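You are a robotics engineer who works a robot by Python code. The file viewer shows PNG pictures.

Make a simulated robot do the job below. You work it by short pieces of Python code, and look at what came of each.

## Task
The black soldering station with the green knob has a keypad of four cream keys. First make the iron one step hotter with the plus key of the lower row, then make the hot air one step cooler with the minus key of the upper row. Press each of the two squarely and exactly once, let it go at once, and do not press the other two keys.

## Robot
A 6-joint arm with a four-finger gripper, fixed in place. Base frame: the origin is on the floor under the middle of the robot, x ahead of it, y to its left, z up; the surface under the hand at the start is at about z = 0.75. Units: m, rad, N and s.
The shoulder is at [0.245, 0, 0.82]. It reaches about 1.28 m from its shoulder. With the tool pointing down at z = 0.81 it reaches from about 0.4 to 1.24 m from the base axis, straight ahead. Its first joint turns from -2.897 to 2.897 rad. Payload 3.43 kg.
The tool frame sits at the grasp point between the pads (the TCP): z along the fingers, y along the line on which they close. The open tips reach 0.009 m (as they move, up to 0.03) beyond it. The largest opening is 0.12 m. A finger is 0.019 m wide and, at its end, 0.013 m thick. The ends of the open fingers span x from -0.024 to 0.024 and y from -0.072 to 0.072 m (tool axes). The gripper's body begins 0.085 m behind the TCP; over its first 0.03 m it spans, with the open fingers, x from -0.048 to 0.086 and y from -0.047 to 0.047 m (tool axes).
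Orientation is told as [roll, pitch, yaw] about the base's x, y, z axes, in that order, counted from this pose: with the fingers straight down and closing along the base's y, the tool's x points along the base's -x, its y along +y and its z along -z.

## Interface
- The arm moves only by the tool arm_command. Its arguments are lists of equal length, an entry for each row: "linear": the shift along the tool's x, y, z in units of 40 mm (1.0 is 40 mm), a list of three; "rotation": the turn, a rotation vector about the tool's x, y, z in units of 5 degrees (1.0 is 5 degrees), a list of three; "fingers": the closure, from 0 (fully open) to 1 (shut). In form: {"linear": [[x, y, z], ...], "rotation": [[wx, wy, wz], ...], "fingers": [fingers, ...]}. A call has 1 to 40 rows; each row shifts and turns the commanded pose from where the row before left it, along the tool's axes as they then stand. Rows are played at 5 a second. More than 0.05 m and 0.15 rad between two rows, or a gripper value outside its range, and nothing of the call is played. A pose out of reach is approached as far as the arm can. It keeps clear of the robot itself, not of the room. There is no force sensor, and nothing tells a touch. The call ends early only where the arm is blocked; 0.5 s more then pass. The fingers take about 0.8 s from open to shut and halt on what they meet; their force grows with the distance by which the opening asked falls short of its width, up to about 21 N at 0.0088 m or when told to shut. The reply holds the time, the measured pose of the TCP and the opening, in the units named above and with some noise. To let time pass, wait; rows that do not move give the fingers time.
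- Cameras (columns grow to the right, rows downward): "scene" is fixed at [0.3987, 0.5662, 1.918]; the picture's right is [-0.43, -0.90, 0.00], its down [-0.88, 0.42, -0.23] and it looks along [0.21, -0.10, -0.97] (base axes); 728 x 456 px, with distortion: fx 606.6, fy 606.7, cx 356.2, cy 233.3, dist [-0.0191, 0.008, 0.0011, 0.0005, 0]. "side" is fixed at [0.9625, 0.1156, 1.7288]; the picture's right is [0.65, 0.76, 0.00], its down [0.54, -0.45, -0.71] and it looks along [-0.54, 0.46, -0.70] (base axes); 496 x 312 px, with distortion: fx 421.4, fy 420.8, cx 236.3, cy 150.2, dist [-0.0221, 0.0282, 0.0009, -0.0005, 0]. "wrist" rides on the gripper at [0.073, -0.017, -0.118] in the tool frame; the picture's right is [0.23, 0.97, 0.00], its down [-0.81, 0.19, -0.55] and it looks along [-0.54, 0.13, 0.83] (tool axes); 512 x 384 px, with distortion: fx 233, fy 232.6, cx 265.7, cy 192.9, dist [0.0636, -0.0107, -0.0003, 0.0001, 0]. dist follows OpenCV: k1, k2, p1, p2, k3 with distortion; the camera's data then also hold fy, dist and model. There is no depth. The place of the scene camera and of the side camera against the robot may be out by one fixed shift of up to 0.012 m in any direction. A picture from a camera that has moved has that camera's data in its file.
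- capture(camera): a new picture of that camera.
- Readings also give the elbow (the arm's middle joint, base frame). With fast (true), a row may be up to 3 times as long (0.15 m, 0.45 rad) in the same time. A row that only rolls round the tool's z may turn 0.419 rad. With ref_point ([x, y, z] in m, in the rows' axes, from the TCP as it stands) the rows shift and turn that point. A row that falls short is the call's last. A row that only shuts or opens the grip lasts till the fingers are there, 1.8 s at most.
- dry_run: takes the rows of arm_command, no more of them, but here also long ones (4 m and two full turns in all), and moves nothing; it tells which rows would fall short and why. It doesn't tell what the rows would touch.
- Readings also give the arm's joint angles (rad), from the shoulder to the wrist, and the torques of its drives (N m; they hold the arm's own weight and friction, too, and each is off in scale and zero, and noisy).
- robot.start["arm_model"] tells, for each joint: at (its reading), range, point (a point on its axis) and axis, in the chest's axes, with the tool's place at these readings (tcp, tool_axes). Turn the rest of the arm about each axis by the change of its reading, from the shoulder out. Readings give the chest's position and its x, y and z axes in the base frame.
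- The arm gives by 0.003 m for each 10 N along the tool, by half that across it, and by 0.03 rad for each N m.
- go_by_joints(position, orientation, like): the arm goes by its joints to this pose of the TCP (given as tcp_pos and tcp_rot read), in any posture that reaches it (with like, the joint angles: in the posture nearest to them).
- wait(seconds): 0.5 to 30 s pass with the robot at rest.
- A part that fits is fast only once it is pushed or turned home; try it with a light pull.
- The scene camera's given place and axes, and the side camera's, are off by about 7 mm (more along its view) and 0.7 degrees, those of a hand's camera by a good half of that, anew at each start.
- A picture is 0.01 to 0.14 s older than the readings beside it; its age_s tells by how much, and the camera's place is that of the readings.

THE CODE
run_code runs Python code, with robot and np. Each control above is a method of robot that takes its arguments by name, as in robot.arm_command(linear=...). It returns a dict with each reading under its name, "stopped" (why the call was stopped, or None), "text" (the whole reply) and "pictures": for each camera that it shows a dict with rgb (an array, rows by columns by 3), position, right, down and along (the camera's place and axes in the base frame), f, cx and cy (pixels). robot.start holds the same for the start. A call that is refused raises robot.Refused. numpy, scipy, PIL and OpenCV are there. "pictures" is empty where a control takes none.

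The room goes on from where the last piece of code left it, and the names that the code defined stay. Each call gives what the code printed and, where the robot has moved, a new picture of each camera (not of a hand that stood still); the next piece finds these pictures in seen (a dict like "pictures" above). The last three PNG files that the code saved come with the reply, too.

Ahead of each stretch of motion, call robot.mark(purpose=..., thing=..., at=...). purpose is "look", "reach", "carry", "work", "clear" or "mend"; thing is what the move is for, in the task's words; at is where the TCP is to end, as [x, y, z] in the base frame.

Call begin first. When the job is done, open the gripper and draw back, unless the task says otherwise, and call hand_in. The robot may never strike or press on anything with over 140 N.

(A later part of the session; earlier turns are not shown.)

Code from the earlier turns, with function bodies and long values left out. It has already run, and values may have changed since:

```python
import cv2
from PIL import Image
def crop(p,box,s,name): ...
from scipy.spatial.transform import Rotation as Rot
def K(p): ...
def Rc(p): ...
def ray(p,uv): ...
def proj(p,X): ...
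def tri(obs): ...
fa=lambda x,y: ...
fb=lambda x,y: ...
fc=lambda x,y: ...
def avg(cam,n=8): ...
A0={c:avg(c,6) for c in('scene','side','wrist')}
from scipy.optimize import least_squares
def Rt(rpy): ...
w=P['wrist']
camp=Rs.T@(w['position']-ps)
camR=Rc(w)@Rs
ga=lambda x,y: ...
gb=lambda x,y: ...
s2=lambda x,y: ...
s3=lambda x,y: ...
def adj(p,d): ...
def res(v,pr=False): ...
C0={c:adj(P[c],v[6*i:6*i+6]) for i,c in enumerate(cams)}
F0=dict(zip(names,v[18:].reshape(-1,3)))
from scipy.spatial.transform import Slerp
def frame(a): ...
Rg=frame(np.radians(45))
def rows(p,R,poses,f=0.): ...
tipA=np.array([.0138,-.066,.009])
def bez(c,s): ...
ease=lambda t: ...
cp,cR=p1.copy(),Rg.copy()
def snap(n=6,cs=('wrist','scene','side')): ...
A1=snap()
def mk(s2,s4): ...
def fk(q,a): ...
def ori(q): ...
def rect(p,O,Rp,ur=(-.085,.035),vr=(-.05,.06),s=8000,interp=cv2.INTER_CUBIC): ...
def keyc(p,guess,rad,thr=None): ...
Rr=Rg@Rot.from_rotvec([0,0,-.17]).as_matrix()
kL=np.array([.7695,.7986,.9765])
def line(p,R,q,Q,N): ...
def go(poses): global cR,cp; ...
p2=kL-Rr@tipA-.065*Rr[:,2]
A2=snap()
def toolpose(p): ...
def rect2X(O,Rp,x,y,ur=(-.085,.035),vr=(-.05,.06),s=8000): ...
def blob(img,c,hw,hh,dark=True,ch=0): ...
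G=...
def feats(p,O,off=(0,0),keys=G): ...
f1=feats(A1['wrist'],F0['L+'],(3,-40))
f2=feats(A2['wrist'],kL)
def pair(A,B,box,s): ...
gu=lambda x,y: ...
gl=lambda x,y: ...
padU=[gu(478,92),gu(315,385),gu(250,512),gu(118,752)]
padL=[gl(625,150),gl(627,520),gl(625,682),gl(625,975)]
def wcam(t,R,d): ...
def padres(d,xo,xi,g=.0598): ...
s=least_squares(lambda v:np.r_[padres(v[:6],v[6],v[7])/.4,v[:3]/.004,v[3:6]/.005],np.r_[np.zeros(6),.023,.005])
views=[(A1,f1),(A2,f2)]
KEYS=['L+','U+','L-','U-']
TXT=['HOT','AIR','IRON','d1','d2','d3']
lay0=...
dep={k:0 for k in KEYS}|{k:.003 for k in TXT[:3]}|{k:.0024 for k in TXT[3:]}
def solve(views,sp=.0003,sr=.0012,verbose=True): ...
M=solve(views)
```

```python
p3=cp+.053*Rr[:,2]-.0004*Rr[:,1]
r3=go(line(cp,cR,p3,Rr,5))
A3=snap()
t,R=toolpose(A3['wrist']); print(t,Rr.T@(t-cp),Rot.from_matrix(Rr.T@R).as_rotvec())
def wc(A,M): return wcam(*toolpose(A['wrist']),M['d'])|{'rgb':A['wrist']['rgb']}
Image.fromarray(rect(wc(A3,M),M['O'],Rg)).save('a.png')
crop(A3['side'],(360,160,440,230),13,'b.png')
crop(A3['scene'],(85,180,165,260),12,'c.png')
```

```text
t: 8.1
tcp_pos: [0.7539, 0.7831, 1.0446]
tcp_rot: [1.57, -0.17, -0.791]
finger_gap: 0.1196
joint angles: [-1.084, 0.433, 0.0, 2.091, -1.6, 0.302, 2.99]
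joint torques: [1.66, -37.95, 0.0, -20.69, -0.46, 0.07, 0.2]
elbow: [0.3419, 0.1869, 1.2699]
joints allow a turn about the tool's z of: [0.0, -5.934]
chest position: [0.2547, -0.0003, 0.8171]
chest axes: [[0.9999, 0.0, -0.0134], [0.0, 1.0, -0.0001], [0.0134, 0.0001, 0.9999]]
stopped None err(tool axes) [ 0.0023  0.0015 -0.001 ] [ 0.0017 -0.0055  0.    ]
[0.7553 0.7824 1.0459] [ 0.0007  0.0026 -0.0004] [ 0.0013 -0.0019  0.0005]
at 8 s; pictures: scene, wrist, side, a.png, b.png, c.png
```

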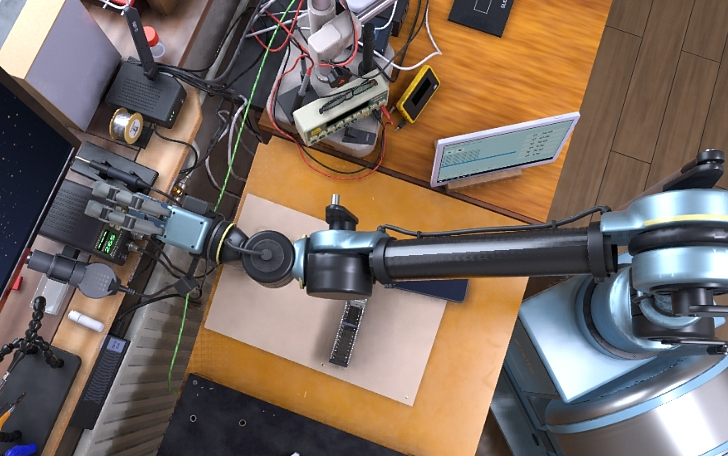

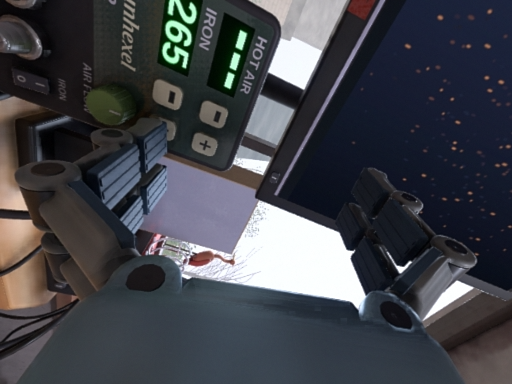

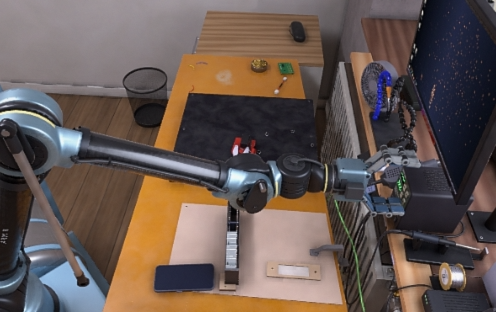

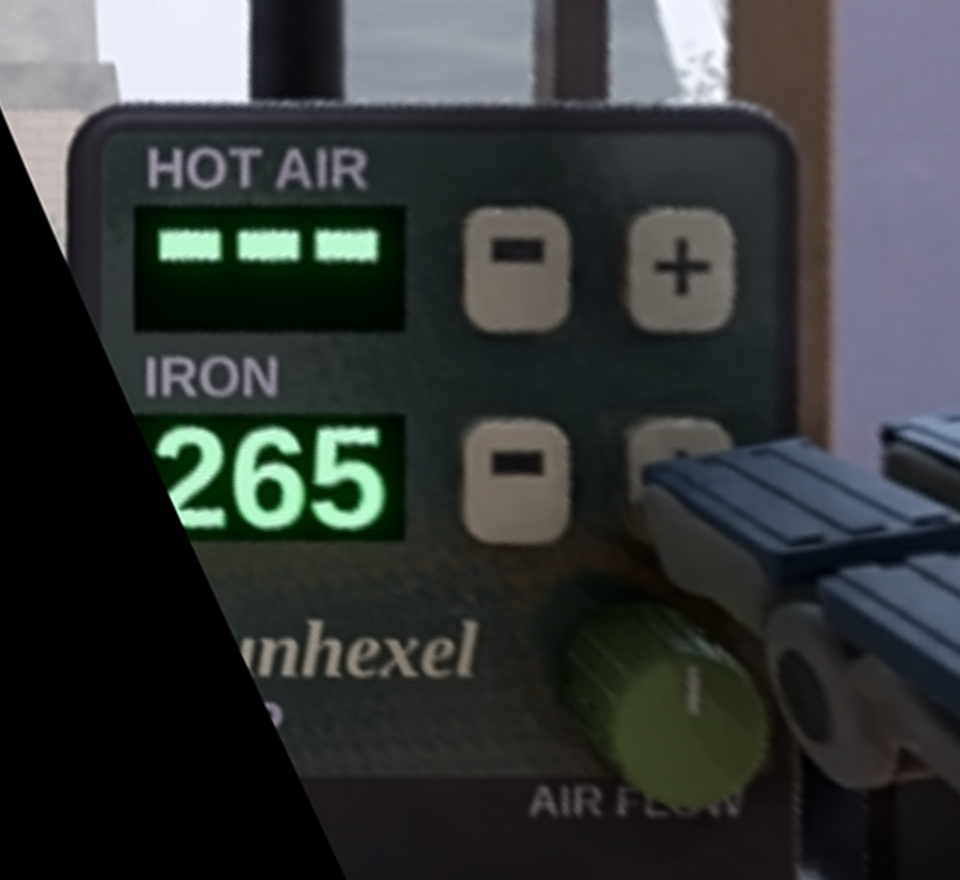

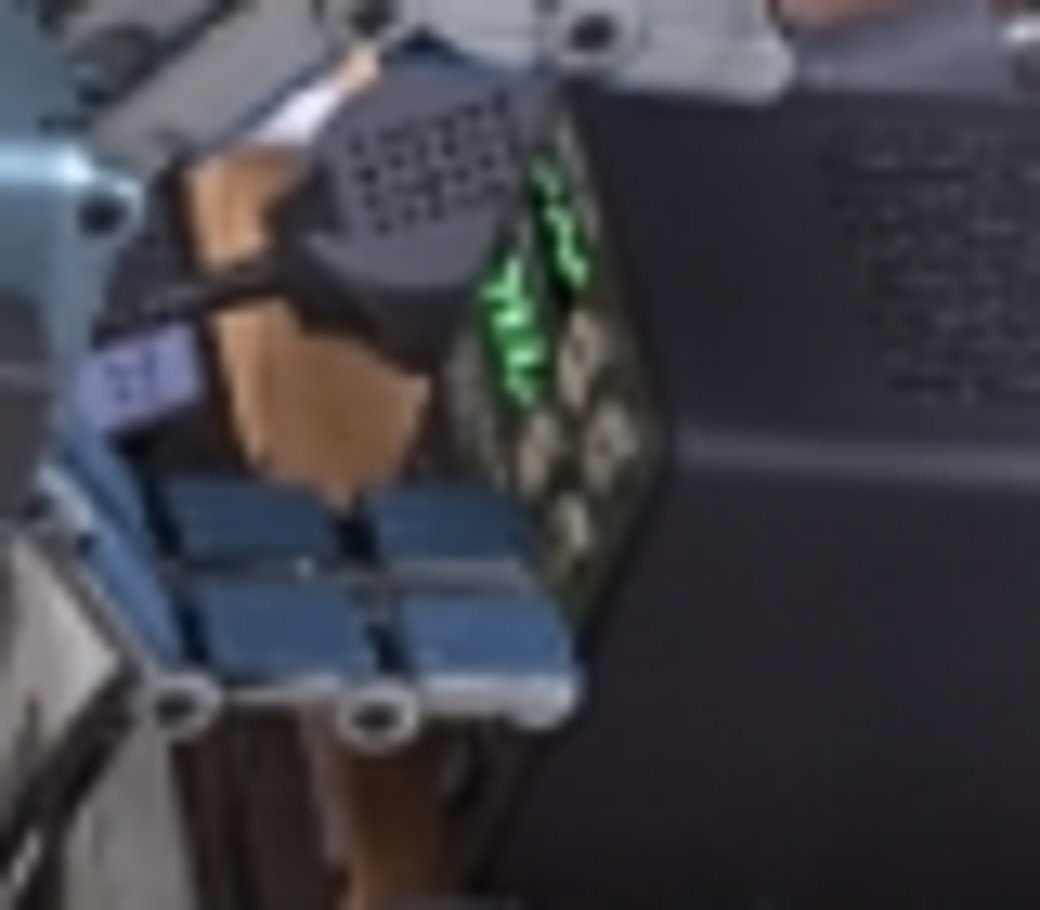

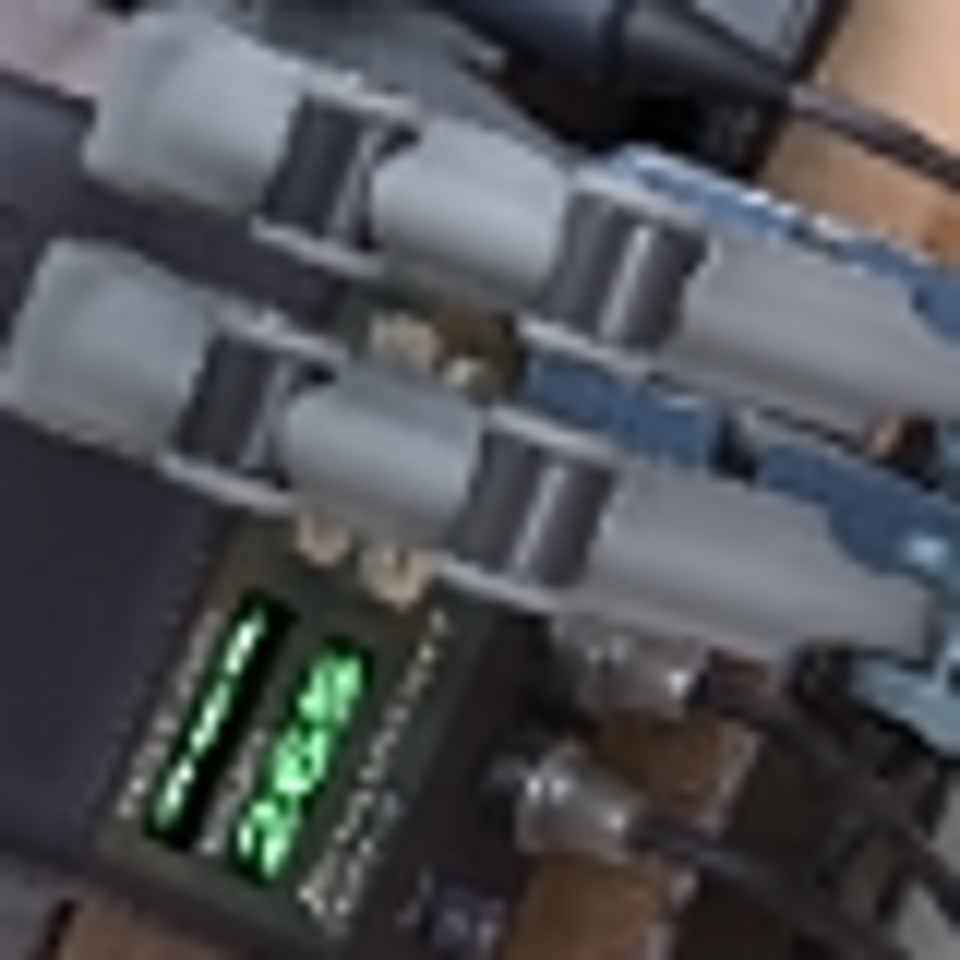

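```python
def feats2(A,M,keys,off=(0,0)):
    c=wc(A,M); return feats(c,M['O'],off,keys)
G.update({'U+':(682,266,36,40,True,0),'L+':(682,476,36,40,True,0),'L-':(517,462,36,24,True,0),'U-':(517,250,36,24,True,0),'d1':(189,245,38,28,False,1),'d2':(268,245,38,28,False,1),'d3':(346,245,38,28,False,1),'HOT':(203,168,64,28,False,0),'AIR':(321,169,54,28,False,0),'IRON':(212,377,76,28,False,0)})
f1=feats2(A1,M,list(G)); f2=feats2(A2,M,list(G)); f3=feats2(A3,M,[k for k in G if k!='L+'])
views=[(A1,f1),(A2,f2),(A3,f3)]
M=solve(views)
gs=lambda x,y:(360+(x+.5)/13-.5,160+(y+.5)/13-.5)
Rp=frame(M['yaw'])
def keyX(M,k): l=M['lay'][k]; return M['O']+frame(M['yaw'])@[l[0],l[1],0]
kp={'L+':gs(568,525),'L-':gs(537,447),'U+':gs(609,440),'U-':gs(584,355)}
cs=C0['side']
kX={'L+':M['O'],'L-':M['O']+Rg@[.0203,0,0],'U+':M['O']+Rg@[0,.026,0],'U-':M['O']+Rg@[.0203,.026,0]}
off=np.array([np.array(kp[k])-proj(cs,kX[k]+Rg@[0,0,.0007])[0] for k in kp]); print('key offsets',off)
tp=[gs(490,487),gs(527,558),gs(538,590),gs(578,672)]
tX=np.array([M['t']+M['R']@[x,-.0598,.009] for x in(M['xo'],M['xi'],-M['xi'],-M['xo'])])
print('tip offsets',np.array(tp)-proj(cs,tX)); print('px per mm along n',proj(cs,tX[0]+.001*Rg[:,2])-proj(cs,tX[0]))
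im=cv2.resize(A3['side']['rgb'][175:225,380:420],None,fx=22,fy=22,interpolation=cv2.INTER_CUBIC)
o=off.mean(0)
def dr(X,col,closed=True):
    q=((proj(cs,X)+o-[380,175]+.5)*22-.5).astype(np.int32); cv2.polylines(im,[q],closed,col,1,cv2.LINE_AA)
for k in kX: dr([kX[k]+Rg@[a*.0067,b*.0078,0] for a,b in((1,1),(1,-1),(-1,-1),(-1,1))],(255,0,0))
for sg in(1,-1): dr([M['t']+M['R']@[sg*x,-.0598,z] for x,z in((M['xo'],.009),(M['xi'],.009),(M['xi'],-.016),(M['xo'],-.016))],(255,255,0))
Image.fromarray(im).save('a.png')
```

```text
L+ [679.4 480.1]; U+ [680.4 270. ]; L- [518.1 463.8]; U- [517.6 253.1]; d1 [194.3 248.2]; d2 [273.6 247.7]; d3 [351.4 248.8]; HOT [203.5 169.7]; AIR [329.7 170. ]; IRON [217.5 378.9]; 
L+ [680.4 479.9]; U+ [679.8 270. ]; L- [517.3 463.7]; U- [517.5 253.2]; d1 [193.9 248.9]; d2 [272.3 248.9]; d3 [349. 249.]; HOT [201.8 171.4]; AIR [325.  172.3]; IRON [214.6 379.2]; 
U+ [681.4 267.3]; L- [517.3 462.7]; U- [517.6 250. ]; d1 [189.5 245. ]; d2 [268.3 245. ]; d3 [346. 245.]; HOT [198.4 166.5]; AIR [322.7 167.6]; IRON [209.6 375.7]; 
cost 6.288486336573116 cam [ 0.0012  0.0011 -0.0043 -0.0027  0.0019 -0.0043] pad 0.02335088854034358 0.004549613681952547 
O [0.765  0.7979 0.9786] yaw 44.93504936233956 +- 1.6361827393896902 sd depth 0.001066817600858306 
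lay [ 0.     -0.      0.      0.0259  0.02    0.002   0.02    0.028 ] 
L+ in tool [ 0.0156 -0.0654  0.0177] 
e [[-0.      0.0001 -0.     -0.      0.0002 -0.0001]
 [-0.0002 -0.0001  0.0002 -0.0001  0.0001  0.0005]
 [ 0.0002  0.     -0.0002 -0.     -0.0001 -0.0004]]
key offsets [[1.4498 1.6138]
 [0.8449 2.4781]
 [1.2954 2.3754]
 [1.2371 2.7233]]
tip offsets [[-0.1867  3.0689]
 [ 0.6758  3.0497]
 [ 0.5389  2.7946]
 [ 1.535   3.3511]]
px per mm along n [[0.4418 0.0274]]
at 8 s; pictures: a.png
```

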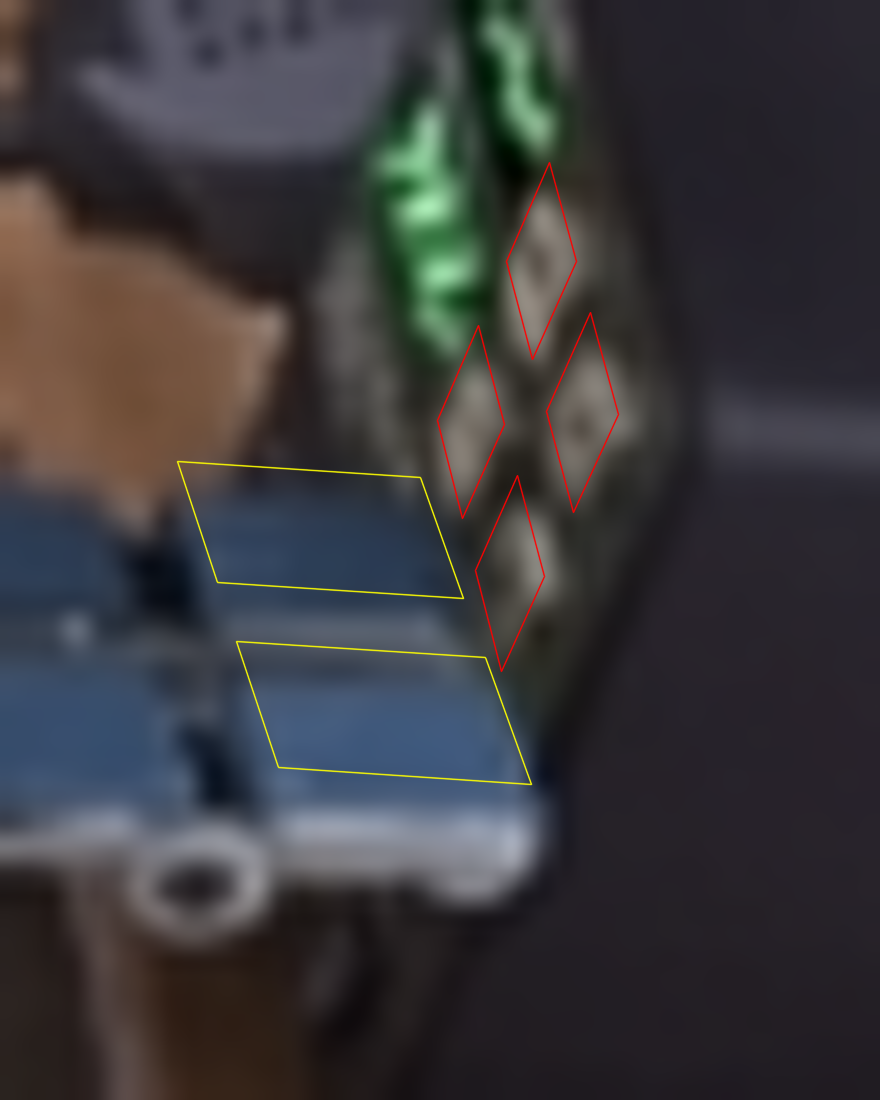

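```python
def disp(p): return rect(wcam(*toolpose(p),M['d'])|{'rgb':p['rgb']},M['O'],Rg,ur=(-.075,.02),vr=(-.015,.045),s=4000)
ims=[]
for i in range(4):
    rr=robot.wait(seconds=2); print(rr['t'],rr['tcp_pos'],rr['tcp_rot'],rr['joint torques'])
    ims.append(disp(robot.capture(camera='wrist')['pictures']['wrist']))
Image.fromarray(np.hstack(ims)).save('a.png')
```

```text
10.1 [0.7536, 0.7827, 1.0447] [1.572, -0.17, -0.791] [1.39, -37.0, 0.29, -20.84, -0.48, 0.11, 0.17]
12.1 [0.7536, 0.7827, 1.0447] [1.572, -0.17, -0.791] [1.52, -37.23, 0.21, -20.65, -0.48, 0.14, 0.2]
14.1 [0.7536, 0.7827, 1.0447] [1.572, -0.17, -0.791] [1.59, -36.97, 0.04, -21.12, -0.41, 0.13, 0.21]
16.1 [0.7536, 0.7827, 1.0447] [1.572, -0.17, -0.791] [1.4, -37.21, -0.1, -20.74, -0.45, 0.14, 0.16]
at 16 s; pictures: scene, wrist, side, a.png
```

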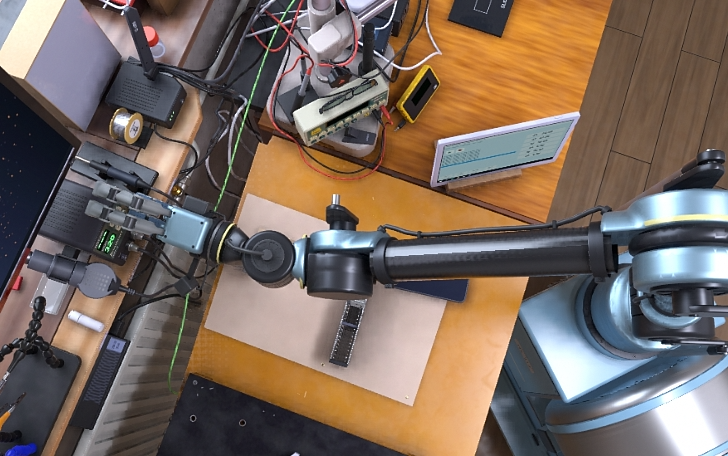

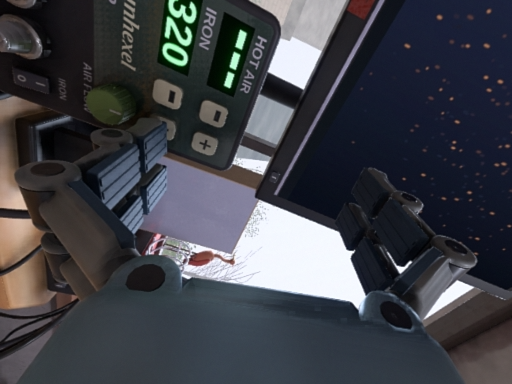

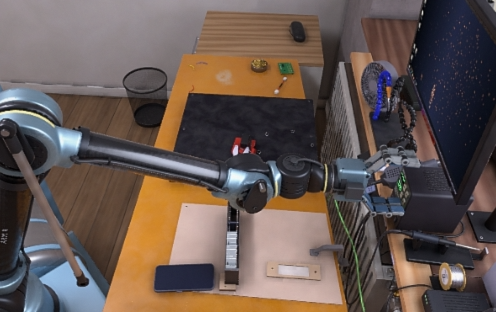

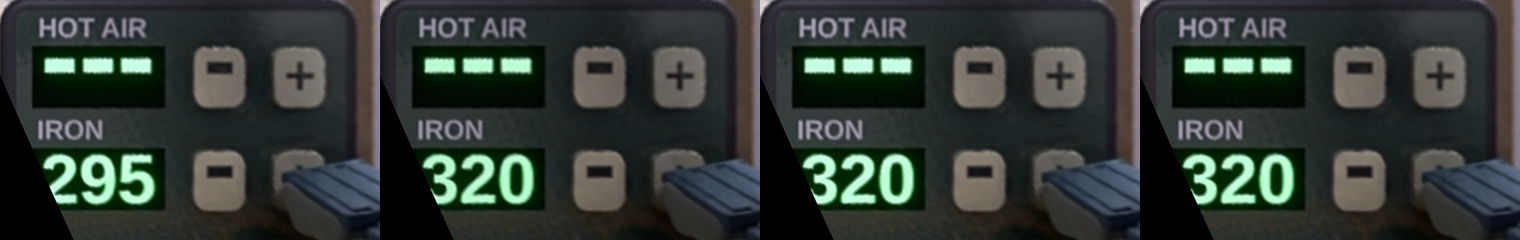

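```python
A4=snap(cs=('wrist',)); f4=feats2(A4,M,[k for k in G if k!='L+'])
views=[(A1,f1),(A2,f2),(A3,f3),(A4,f4)]
M=solve(views)
kt=M['R'].T@(M['O']-M['t']); gap=kt[2]-.009; print('gap',gap)
assert .007<gap<.011 and abs(kt[0]-.0155)<.0015 and abs(kt[1]+.0655)<.0015
n=cR[:,2]; b=cp.copy(); D=gap+.0042
robot.mark(purpose="work",thing="plus key of the lower row",at=(b+D*n).round(4).tolist())
r5=go([(b+(gap-.0015)*n,cR),(b+D*n,cR),(b+D*n,cR),(b+.003*n,cR),(b-.002*n,cR)])
A5=snap(n=3,cs=('wrist',))
Image.fromarray(np.hstack([disp(r5['pictures']['wrist']),disp(A5['wrist'])]) if r5['pictures'] else disp(A5['wrist'])).save('a.png')
```

```text
U+ [678.7 271.7]; L- [518.8 462.8]; U- [519.1 254.8]; d1 [198.4 250.4]; d2 [275.3 250.2]; d3 [351.4 250.3]; HOT [207.2 173.5]; AIR [328.8 174.7]; IRON [217.8 378.2]; 
cost 7.064538268035644 cam [ 0.0011  0.001  -0.0043 -0.0032  0.0024 -0.0045] pad 0.02334400802746302 0.004548172788426081 
O [0.7649 0.7979 0.9787] yaw 45.14954135544561 +- 1.4890288084685357 sd depth 0.00091453614801101 
lay [0.     0.     0.     0.0259 0.02   0.002  0.02   0.0279] 
L+ in tool [ 0.0157 -0.0656  0.0181] 
e [[-0.      0.0001 -0.     -0.0001  0.0002 -0.    ]
 [-0.0002 -0.0001  0.0002 -0.0001  0.0002  0.0006]
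 [ 0.0002  0.     -0.0001 -0.     -0.0001 -0.0002]
 [ 0.0001 -0.     -0.0001  0.     -0.0001 -0.0003]]
gap 0.009075801598831089
t: 17.4
tcp_pos: [0.7527, 0.7817, 1.0452]
tcp_rot: [1.569, -0.169, -0.787]
finger_gap: 0.1198
joint angles: [-1.086, 0.429, 0.0, 2.093, -1.599, 0.302, 2.99]
joint torques: [1.0, -36.36, 0.13, -20.84, -0.34, 0.22, 0.22]
elbow: [0.3423, 0.1829, 1.2737]
joints allow a turn about the tool's z of: [0.0, -5.934]
chest position: [0.2547, -0.0003, 0.8172]
chest axes: [[0.9999, 0.0, -0.0132], [0.0, 1.0, 0.0], [0.0132, 0.0, 0.9999]]
stopped None err(tool axes) [ 0.0021  0.0021 -0.0008] [ 0.0021 -0.0016  0.001 ]
at 17 s; pictures: scene, wrist, side, a.png
```

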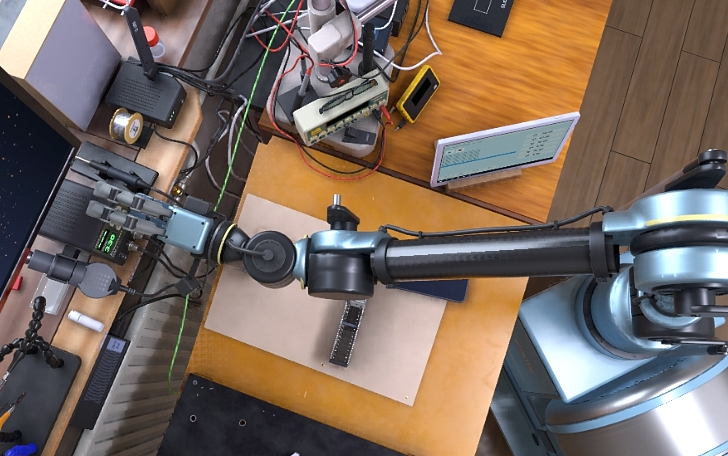

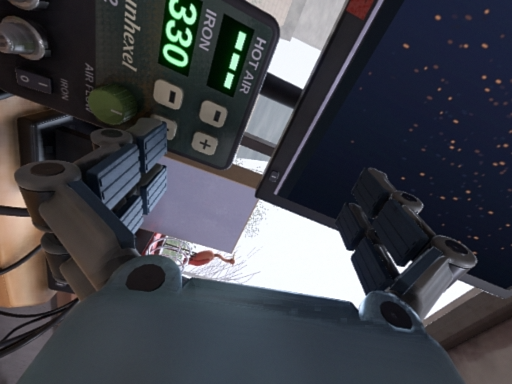

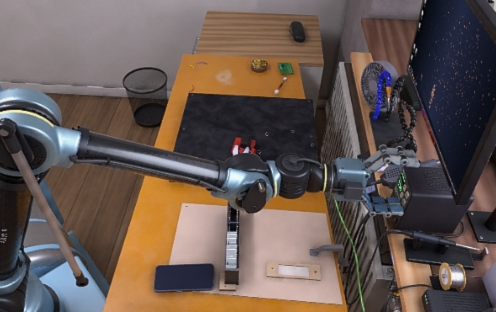

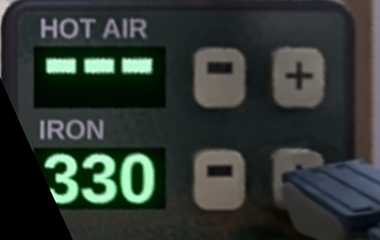

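```python
print('gun',tri([(C0['scene'],(97,281)),(C0['side'],(393,172))]))
f5=feats2(A5,M,[k for k in G if k!='L+'])
views=[(A1,f1),(A2,f2),(A3,f3),(A4,f4),(A5,f5)]
M=solve(views)
kU=M['O']+frame(np.radians(45))@[.0200,.0259,0]
dR=cR.T@M['R']; dp=M['t']-cp
Ru=frame(np.radians(48))@Rot.from_rotvec([0,0,-.18]).as_matrix()
pU=kU-(Ru@dR)@np.array([-.0152,-.0656,.009])-dp
p6=pU-.010*Ru[:,2]
print(pU,p6,cR.T@(p6-cp))
pl=line(cp,cR,p6,Ru,5)
d=robot.dry_run(**rows(cp,cR,pl+[(pU+.004*Ru[:,2],Ru)])); print(d['text'])
assert 'every row is in reach' in d['text']
robot.mark(purpose="reach",thing="minus key of the upper row",at=p6.round(4).tolist())
r6=go(pl)
A6=snap()
Image.fromarray(rect(wc(A6,M),M['O'],Rg)).save('a.png')
crop(A6['side'],(360,150,440,220),13,'b.png')
```

```text
gun (array([0.6941, 0.8829, 0.9477]), [0.0003, 0.0003])
U+ [677.3 271.2]; L- [518.7 461. ]; U- [519.2 255. ]; d1 [201.3 250.8]; d2 [277.5 250.7]; d3 [353.  250.5]; HOT [209.5 174.7]; AIR [330.2 175.5]; IRON [220.5 377.7]; 
cost 10.37756011754933 cam [ 0.0012  0.001  -0.0042 -0.0035  0.0018 -0.0046] pad 0.023348560246940583 0.004549171288458792 
O [0.7656 0.7982 0.9786] yaw 45.223735184380274 +- 1.431913865409426 sd depth 0.0008587892156516897 
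lay [0.     0.     0.     0.0259 0.0201 0.002  0.02   0.028 ] 
L+ in tool [ 0.0151 -0.066   0.02  ] 
e [[-0.      0.0001  0.     -0.0001  0.0002 -0.0001]
 [-0.0002 -0.0001  0.0003 -0.0002  0.0001  0.0006]
 [ 0.0003  0.0002 -0.0001 -0.0002 -0.0001 -0.0003]
 [ 0.0003  0.0001 -0.0001 -0.0002 -0.0001 -0.0003]
 [-0.0004 -0.0003 -0.0001  0.0004  0.0001  0.0001]]
[0.7266 0.8226 1.0636] [0.7199 0.8152 1.0636] [ 0.0452  0.0282 -0.0003]
every row is in reach
t: 18.9
tcp_pos: [0.7186, 0.8164, 1.0659]
tcp_rot: [1.568, -0.179, -0.735]
finger_gap: 0.1196
joint angles: [-1.136, 0.429, 0.0, 2.039, -1.592, 0.302, 2.972]
joint torques: [1.49, -37.93, 0.05, -21.06, -0.47, 0.03, 0.2]
elbow: [0.3323, 0.1887, 1.2736]
joints allow a turn about the tool's z of: [0.0, -5.934]
chest position: [0.2547, -0.0003, 0.8171]
chest axes: [[0.9999, 0.0, -0.0133], [0.0, 1.0, -0.0001], [0.0133, 0.0001, 0.9999]]
stopped None err(tool axes) [0.0013 0.0026 0.    ] [ 0.0031 -0.0019  0.001 ]
at 19 s; pictures: scene, wrist, side, a.png, b.png
```

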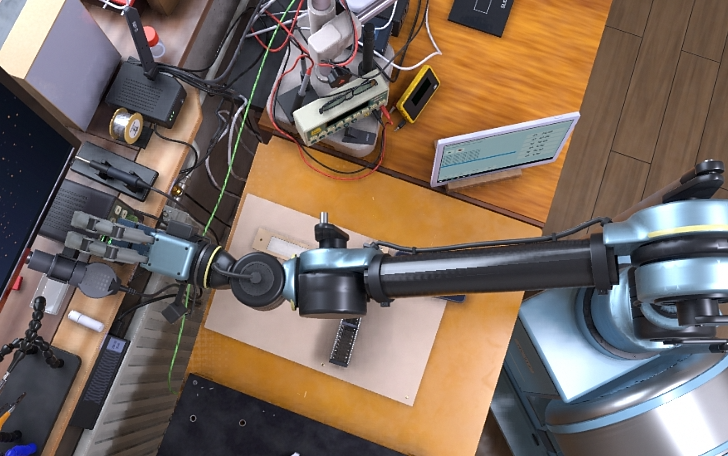

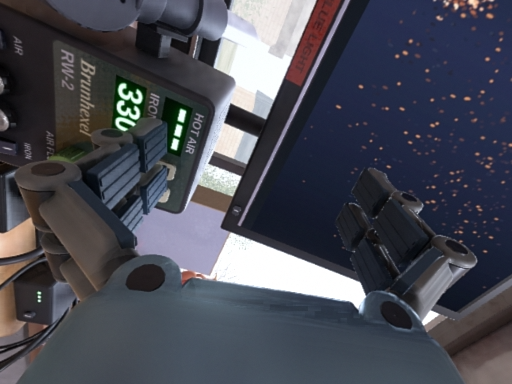

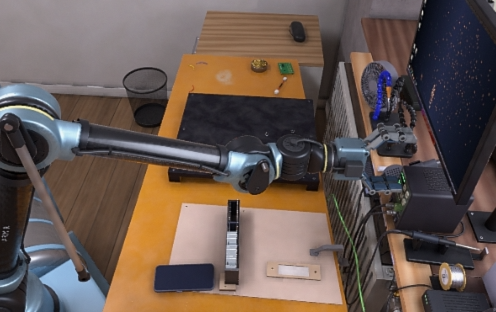

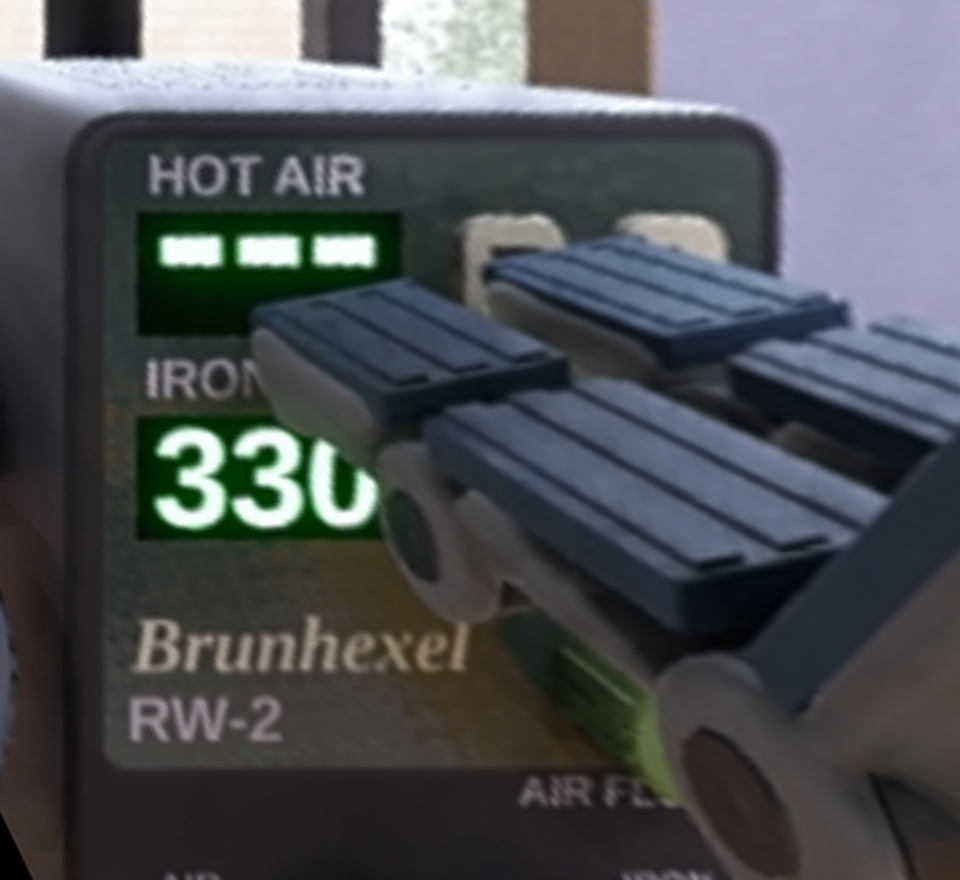

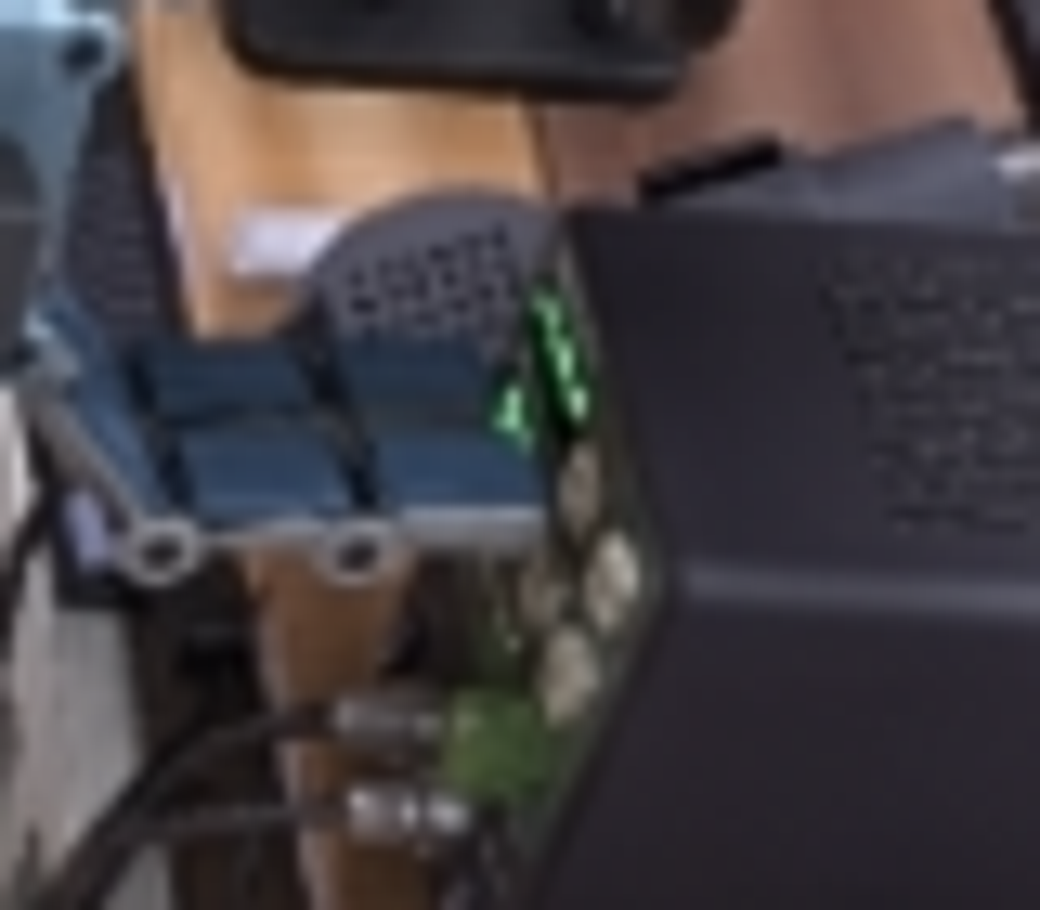

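```python
f6=feats2(A6,M,['HOT','AIR','d1','d2','d3'],(0,5))
M6=solve(views+[(A6,f6)])
for MM,nm in((M6,'joint'),):
    Rp=frame(MM['yaw']); kU=MM['O']+Rp@[.0200,.0259,0]
    ktU=MM['R'].T@(kU-MM['t']); print(nm,'U- in tool',ktU)
    for x in(-MM['xo'],-MM['xi'],MM['xi'],MM['xo']):
        print([ (Rp.T@(MM['t']+MM['R']@[x,y,.009]-kU)*1000).round(1) for y in(-.0598,-.072)])
# by readings alone: depth of the tip now against the tip before the first press
N45=frame(np.radians(45))[:,2]
t4,R4=toolpose(A4['wrist']); t6,R6=toolpose(A6['wrist'])
dd=N45@((t4+R4@[.0157,-.0656,.009])-(t6+R6@[-.0152,-.0656,.009])); print('gap by readings',gap+dd, gap)
im=cv2.resize(A6['side']['rgb'][165:215,380:420],None,fx=22,fy=22,interpolation=cv2.INTER_CUBIC)
def dr(X,col):
    q=((proj(cs,X)+o-[380,165]+.5)*22-.5).astype(np.int32); cv2.polylines(im,[q],True,col,1,cv2.LINE_AA)
for u_,v_ in((0,0),(.02,0),(0,.026),(.02,.026)): dr([M6['O']+Rg@[u_+a*.0067,v_+b_*.0078,0] for a,b_ in((1,1),(1,-1),(-1,-1),(-1,1))],(255,0,0))
for sg in(1,-1): dr([M6['t']+M6['R']@[sg*x,-.0598,z] for x,z in((M['xo'],.009),(M['xi'],.009),(M['xi'],-.016),(M['xo'],-.016))],(255,255,0))
Image.fromarray(im).save('a.png')
```

```text
HOT [200.7 173.7]; AIR [323.2 174.8]; d1 [191.2 250.5]; d2 [268.7 250.5]; d3 [343.8 250.4]; 
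cost 12.435094686756647 cam [ 0.0011  0.001  -0.0043 -0.0032  0.0019 -0.0047] pad 0.023348193998306014 0.004549069748608909 
O [0.7656 0.7983 0.9785] yaw 45.15750788856884 +- 0.9225944057538162 sd depth 0.0007327367060720531 
lay [0.     0.     0.     0.026  0.0201 0.002  0.0201 0.028 ] 
L+ in tool [-0.0299 -0.0947  0.0184] 
e [[-0.      0.0001  0.     -0.0001  0.0002 -0.0001]
 [-0.0002 -0.0001  0.0002 -0.0002  0.0002  0.0006]
 [ 0.0003  0.0002 -0.0001 -0.0002 -0.0001 -0.0003]
 [ 0.0002  0.0001 -0.0001 -0.0002 -0.0001 -0.0003]
 [-0.0004 -0.0003 -0.0002  0.0005  0.0001  0.0001]
 [ 0.     -0.0001  0.0002  0.     -0.     -0.0002]]
joint U- in tool [-0.0149 -0.0657  0.0192]
[array([-7.7,  7.3, -9.8]), array([-9.9, -4.7, -9.8])]
[array([ 10.7,   4. , -10.7]), array([  8.6,  -8. , -10.6])]
[array([ 19.7,   2.3, -11.1]), array([ 17.5,  -9.7, -11. ])]
[array([ 38.2,  -1. , -11.9]), array([ 36. , -13. , -11.9])]
gap by readings 0.0093778325222199 0.009075801598831089
at 19 s; pictures: a.png
```

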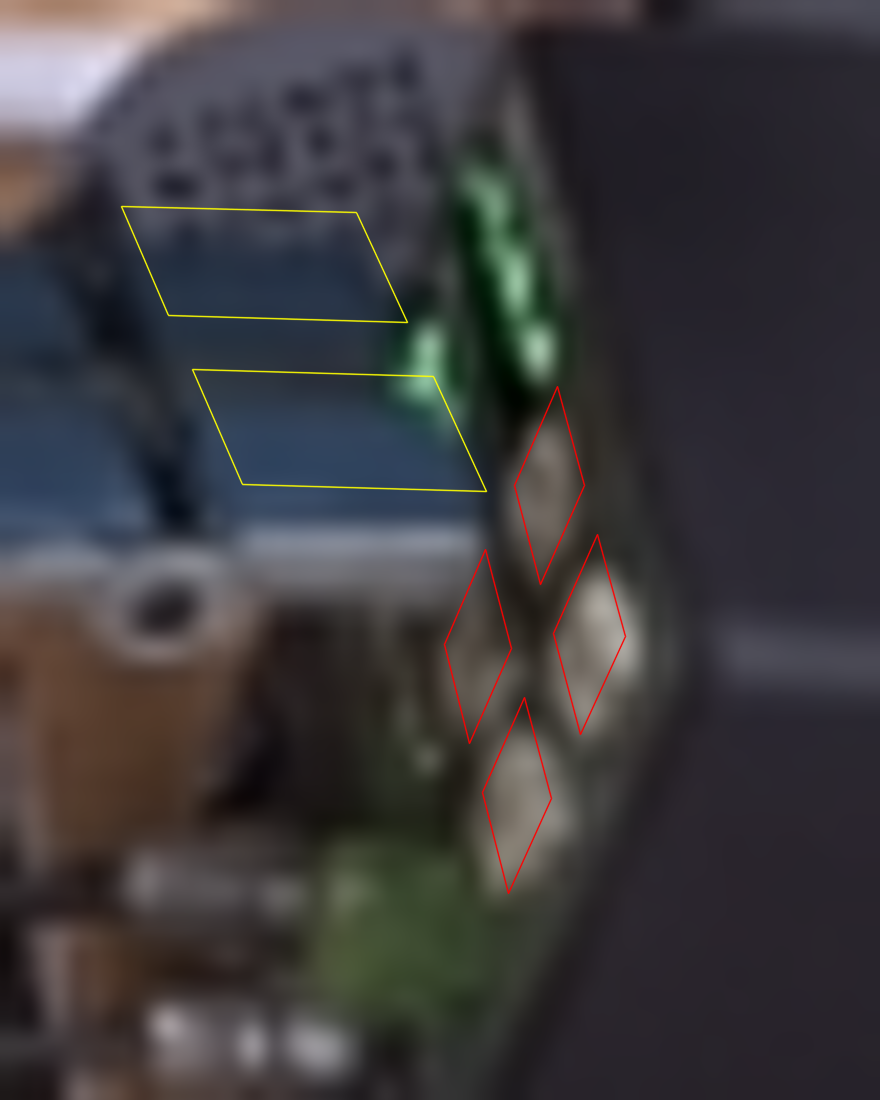

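```python
n=N45; lft=frame(np.radians(45))[:,0]; b=cp+.0008*lft; g2=.0097; D=g2+.0041
robot.mark(purpose="work",thing="minus key of the upper row",at=(b+D*n).round(4).tolist())
r7=go([(b+(g2-.0015)*n,cR),(b+D*n,cR),(b+D*n,cR),(b+.003*n,cR),(b-.010*n,cR)])
A7=snap(n=2,cs=('wrist',))
Image.fromarray(rect(wc(A7,M6),M6['O'],Rg)).save('a.png')
```

```text
t: 20.4
tcp_pos: [0.7117, 0.8097, 1.0663]
tcp_rot: [1.568, -0.178, -0.738]
finger_gap: 0.1196
joint angles: [-1.141, 0.412, 0.0, 2.047, -1.593, 0.307, 2.974]
joint torques: [1.43, -36.19, -0.19, -21.51, -0.53, 0.06, 0.24]
elbow: [0.3272, 0.184, 1.2777]
joints allow a turn about the tool's z of: [0.0, -5.934]
chest position: [0.2547, -0.0003, 0.8172]
chest axes: [[0.9999, 0.0, -0.0133], [0.0, 1.0, -0.0001], [0.0133, 0.0001, 0.9999]]
stopped None err(tool axes) [0.0006 0.0028 0.0004] [ 0.0037 -0.0049  0.002 ]
at 20 s; pictures: scene, wrist, side, a.png
```

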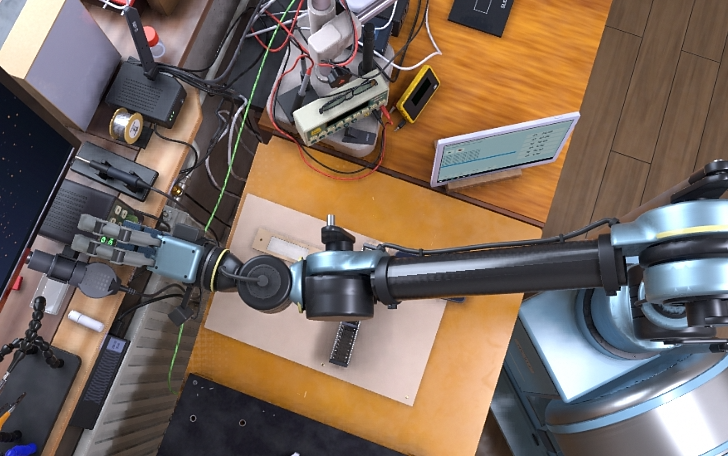

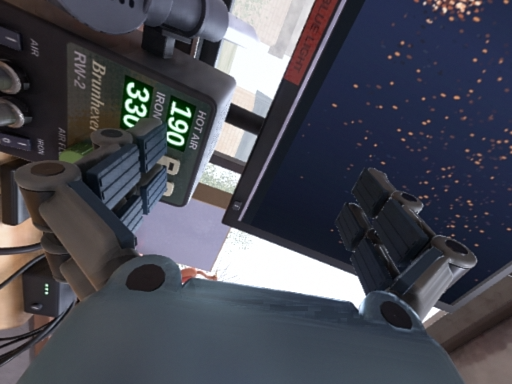

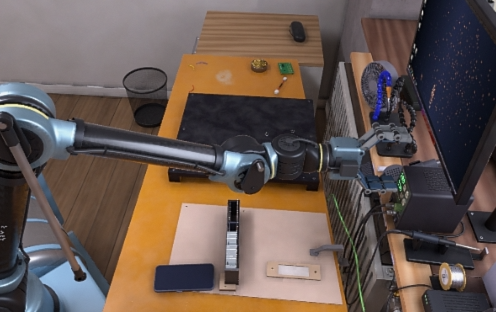

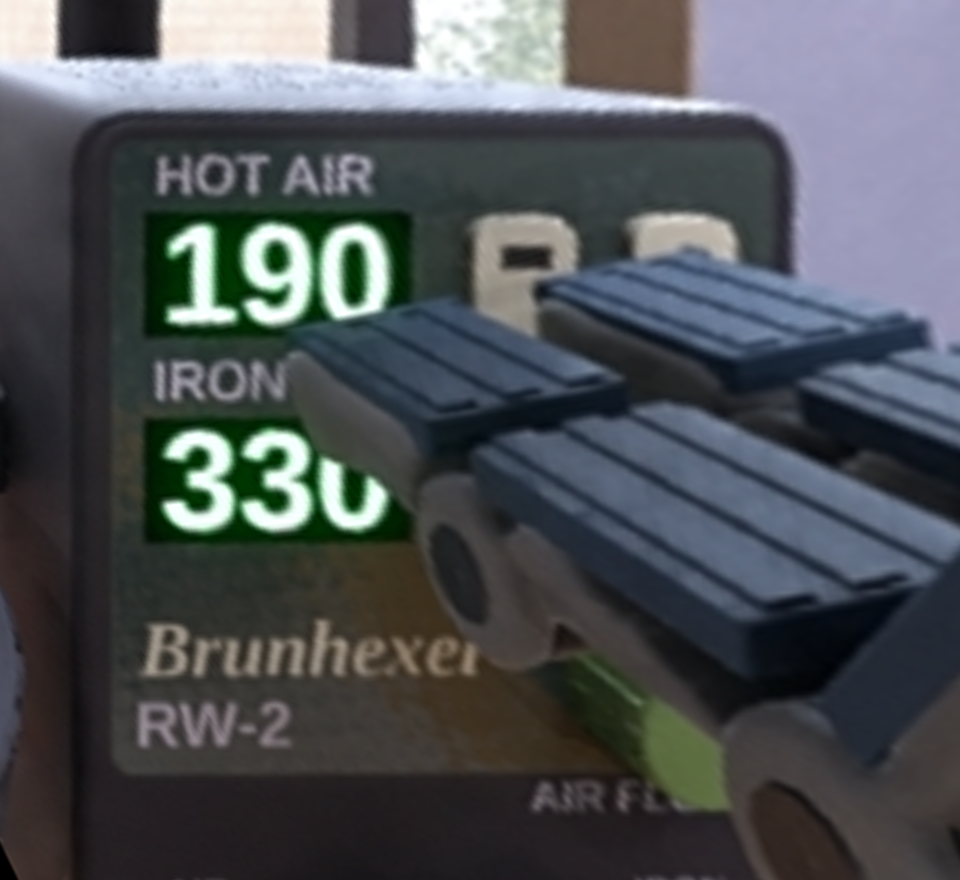

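```python
p8=cp-.15*N45+[0,0,.02]
robot.mark(purpose="clear",thing="soldering station",at=p8.round(4).tolist())
r8=go(line(cp,cR,p8,cR,7))
A8=snap(n=4)
Image.fromarray(rect(wc(A8,M6),M6['O'],Rg,vr=(-.08,.05),s=6000)).save('a.png')
pair(A0['scene'],A8['scene'],(20,140,180,320),5).save('b.png')
pair(A0['side'],A8['side'],(370,140,496,280),6).save('c.png')
```

```text
t: 22.2
tcp_pos: [0.6041, 0.7051, 1.0873]
tcp_rot: [1.569, -0.177, -0.737]
finger_gap: 0.1196
joint angles: [-1.237, 0.143, 0.0, 2.093, -1.587, 0.403, 2.969]
joint torques: [1.7, -25.75, 0.24, -20.82, -0.64, 0.19, 0.13]
elbow: [0.2671, 0.065, 1.3132]
joints allow a turn about the tool's z of: [0.0, -5.934]
chest position: [0.2547, -0.0003, 0.8172]
chest axes: [[0.9999, 0.0, -0.0132], [0.0, 1.0, 0.0], [0.0132, 0.0, 0.9999]]
stopped None err(tool axes) [0.0025 0.0042 0.0004] [ 0.0025 -0.0039  0.003 ]
at 22 s; pictures: scene, wrist, side, a.png, b.png, c.png
```

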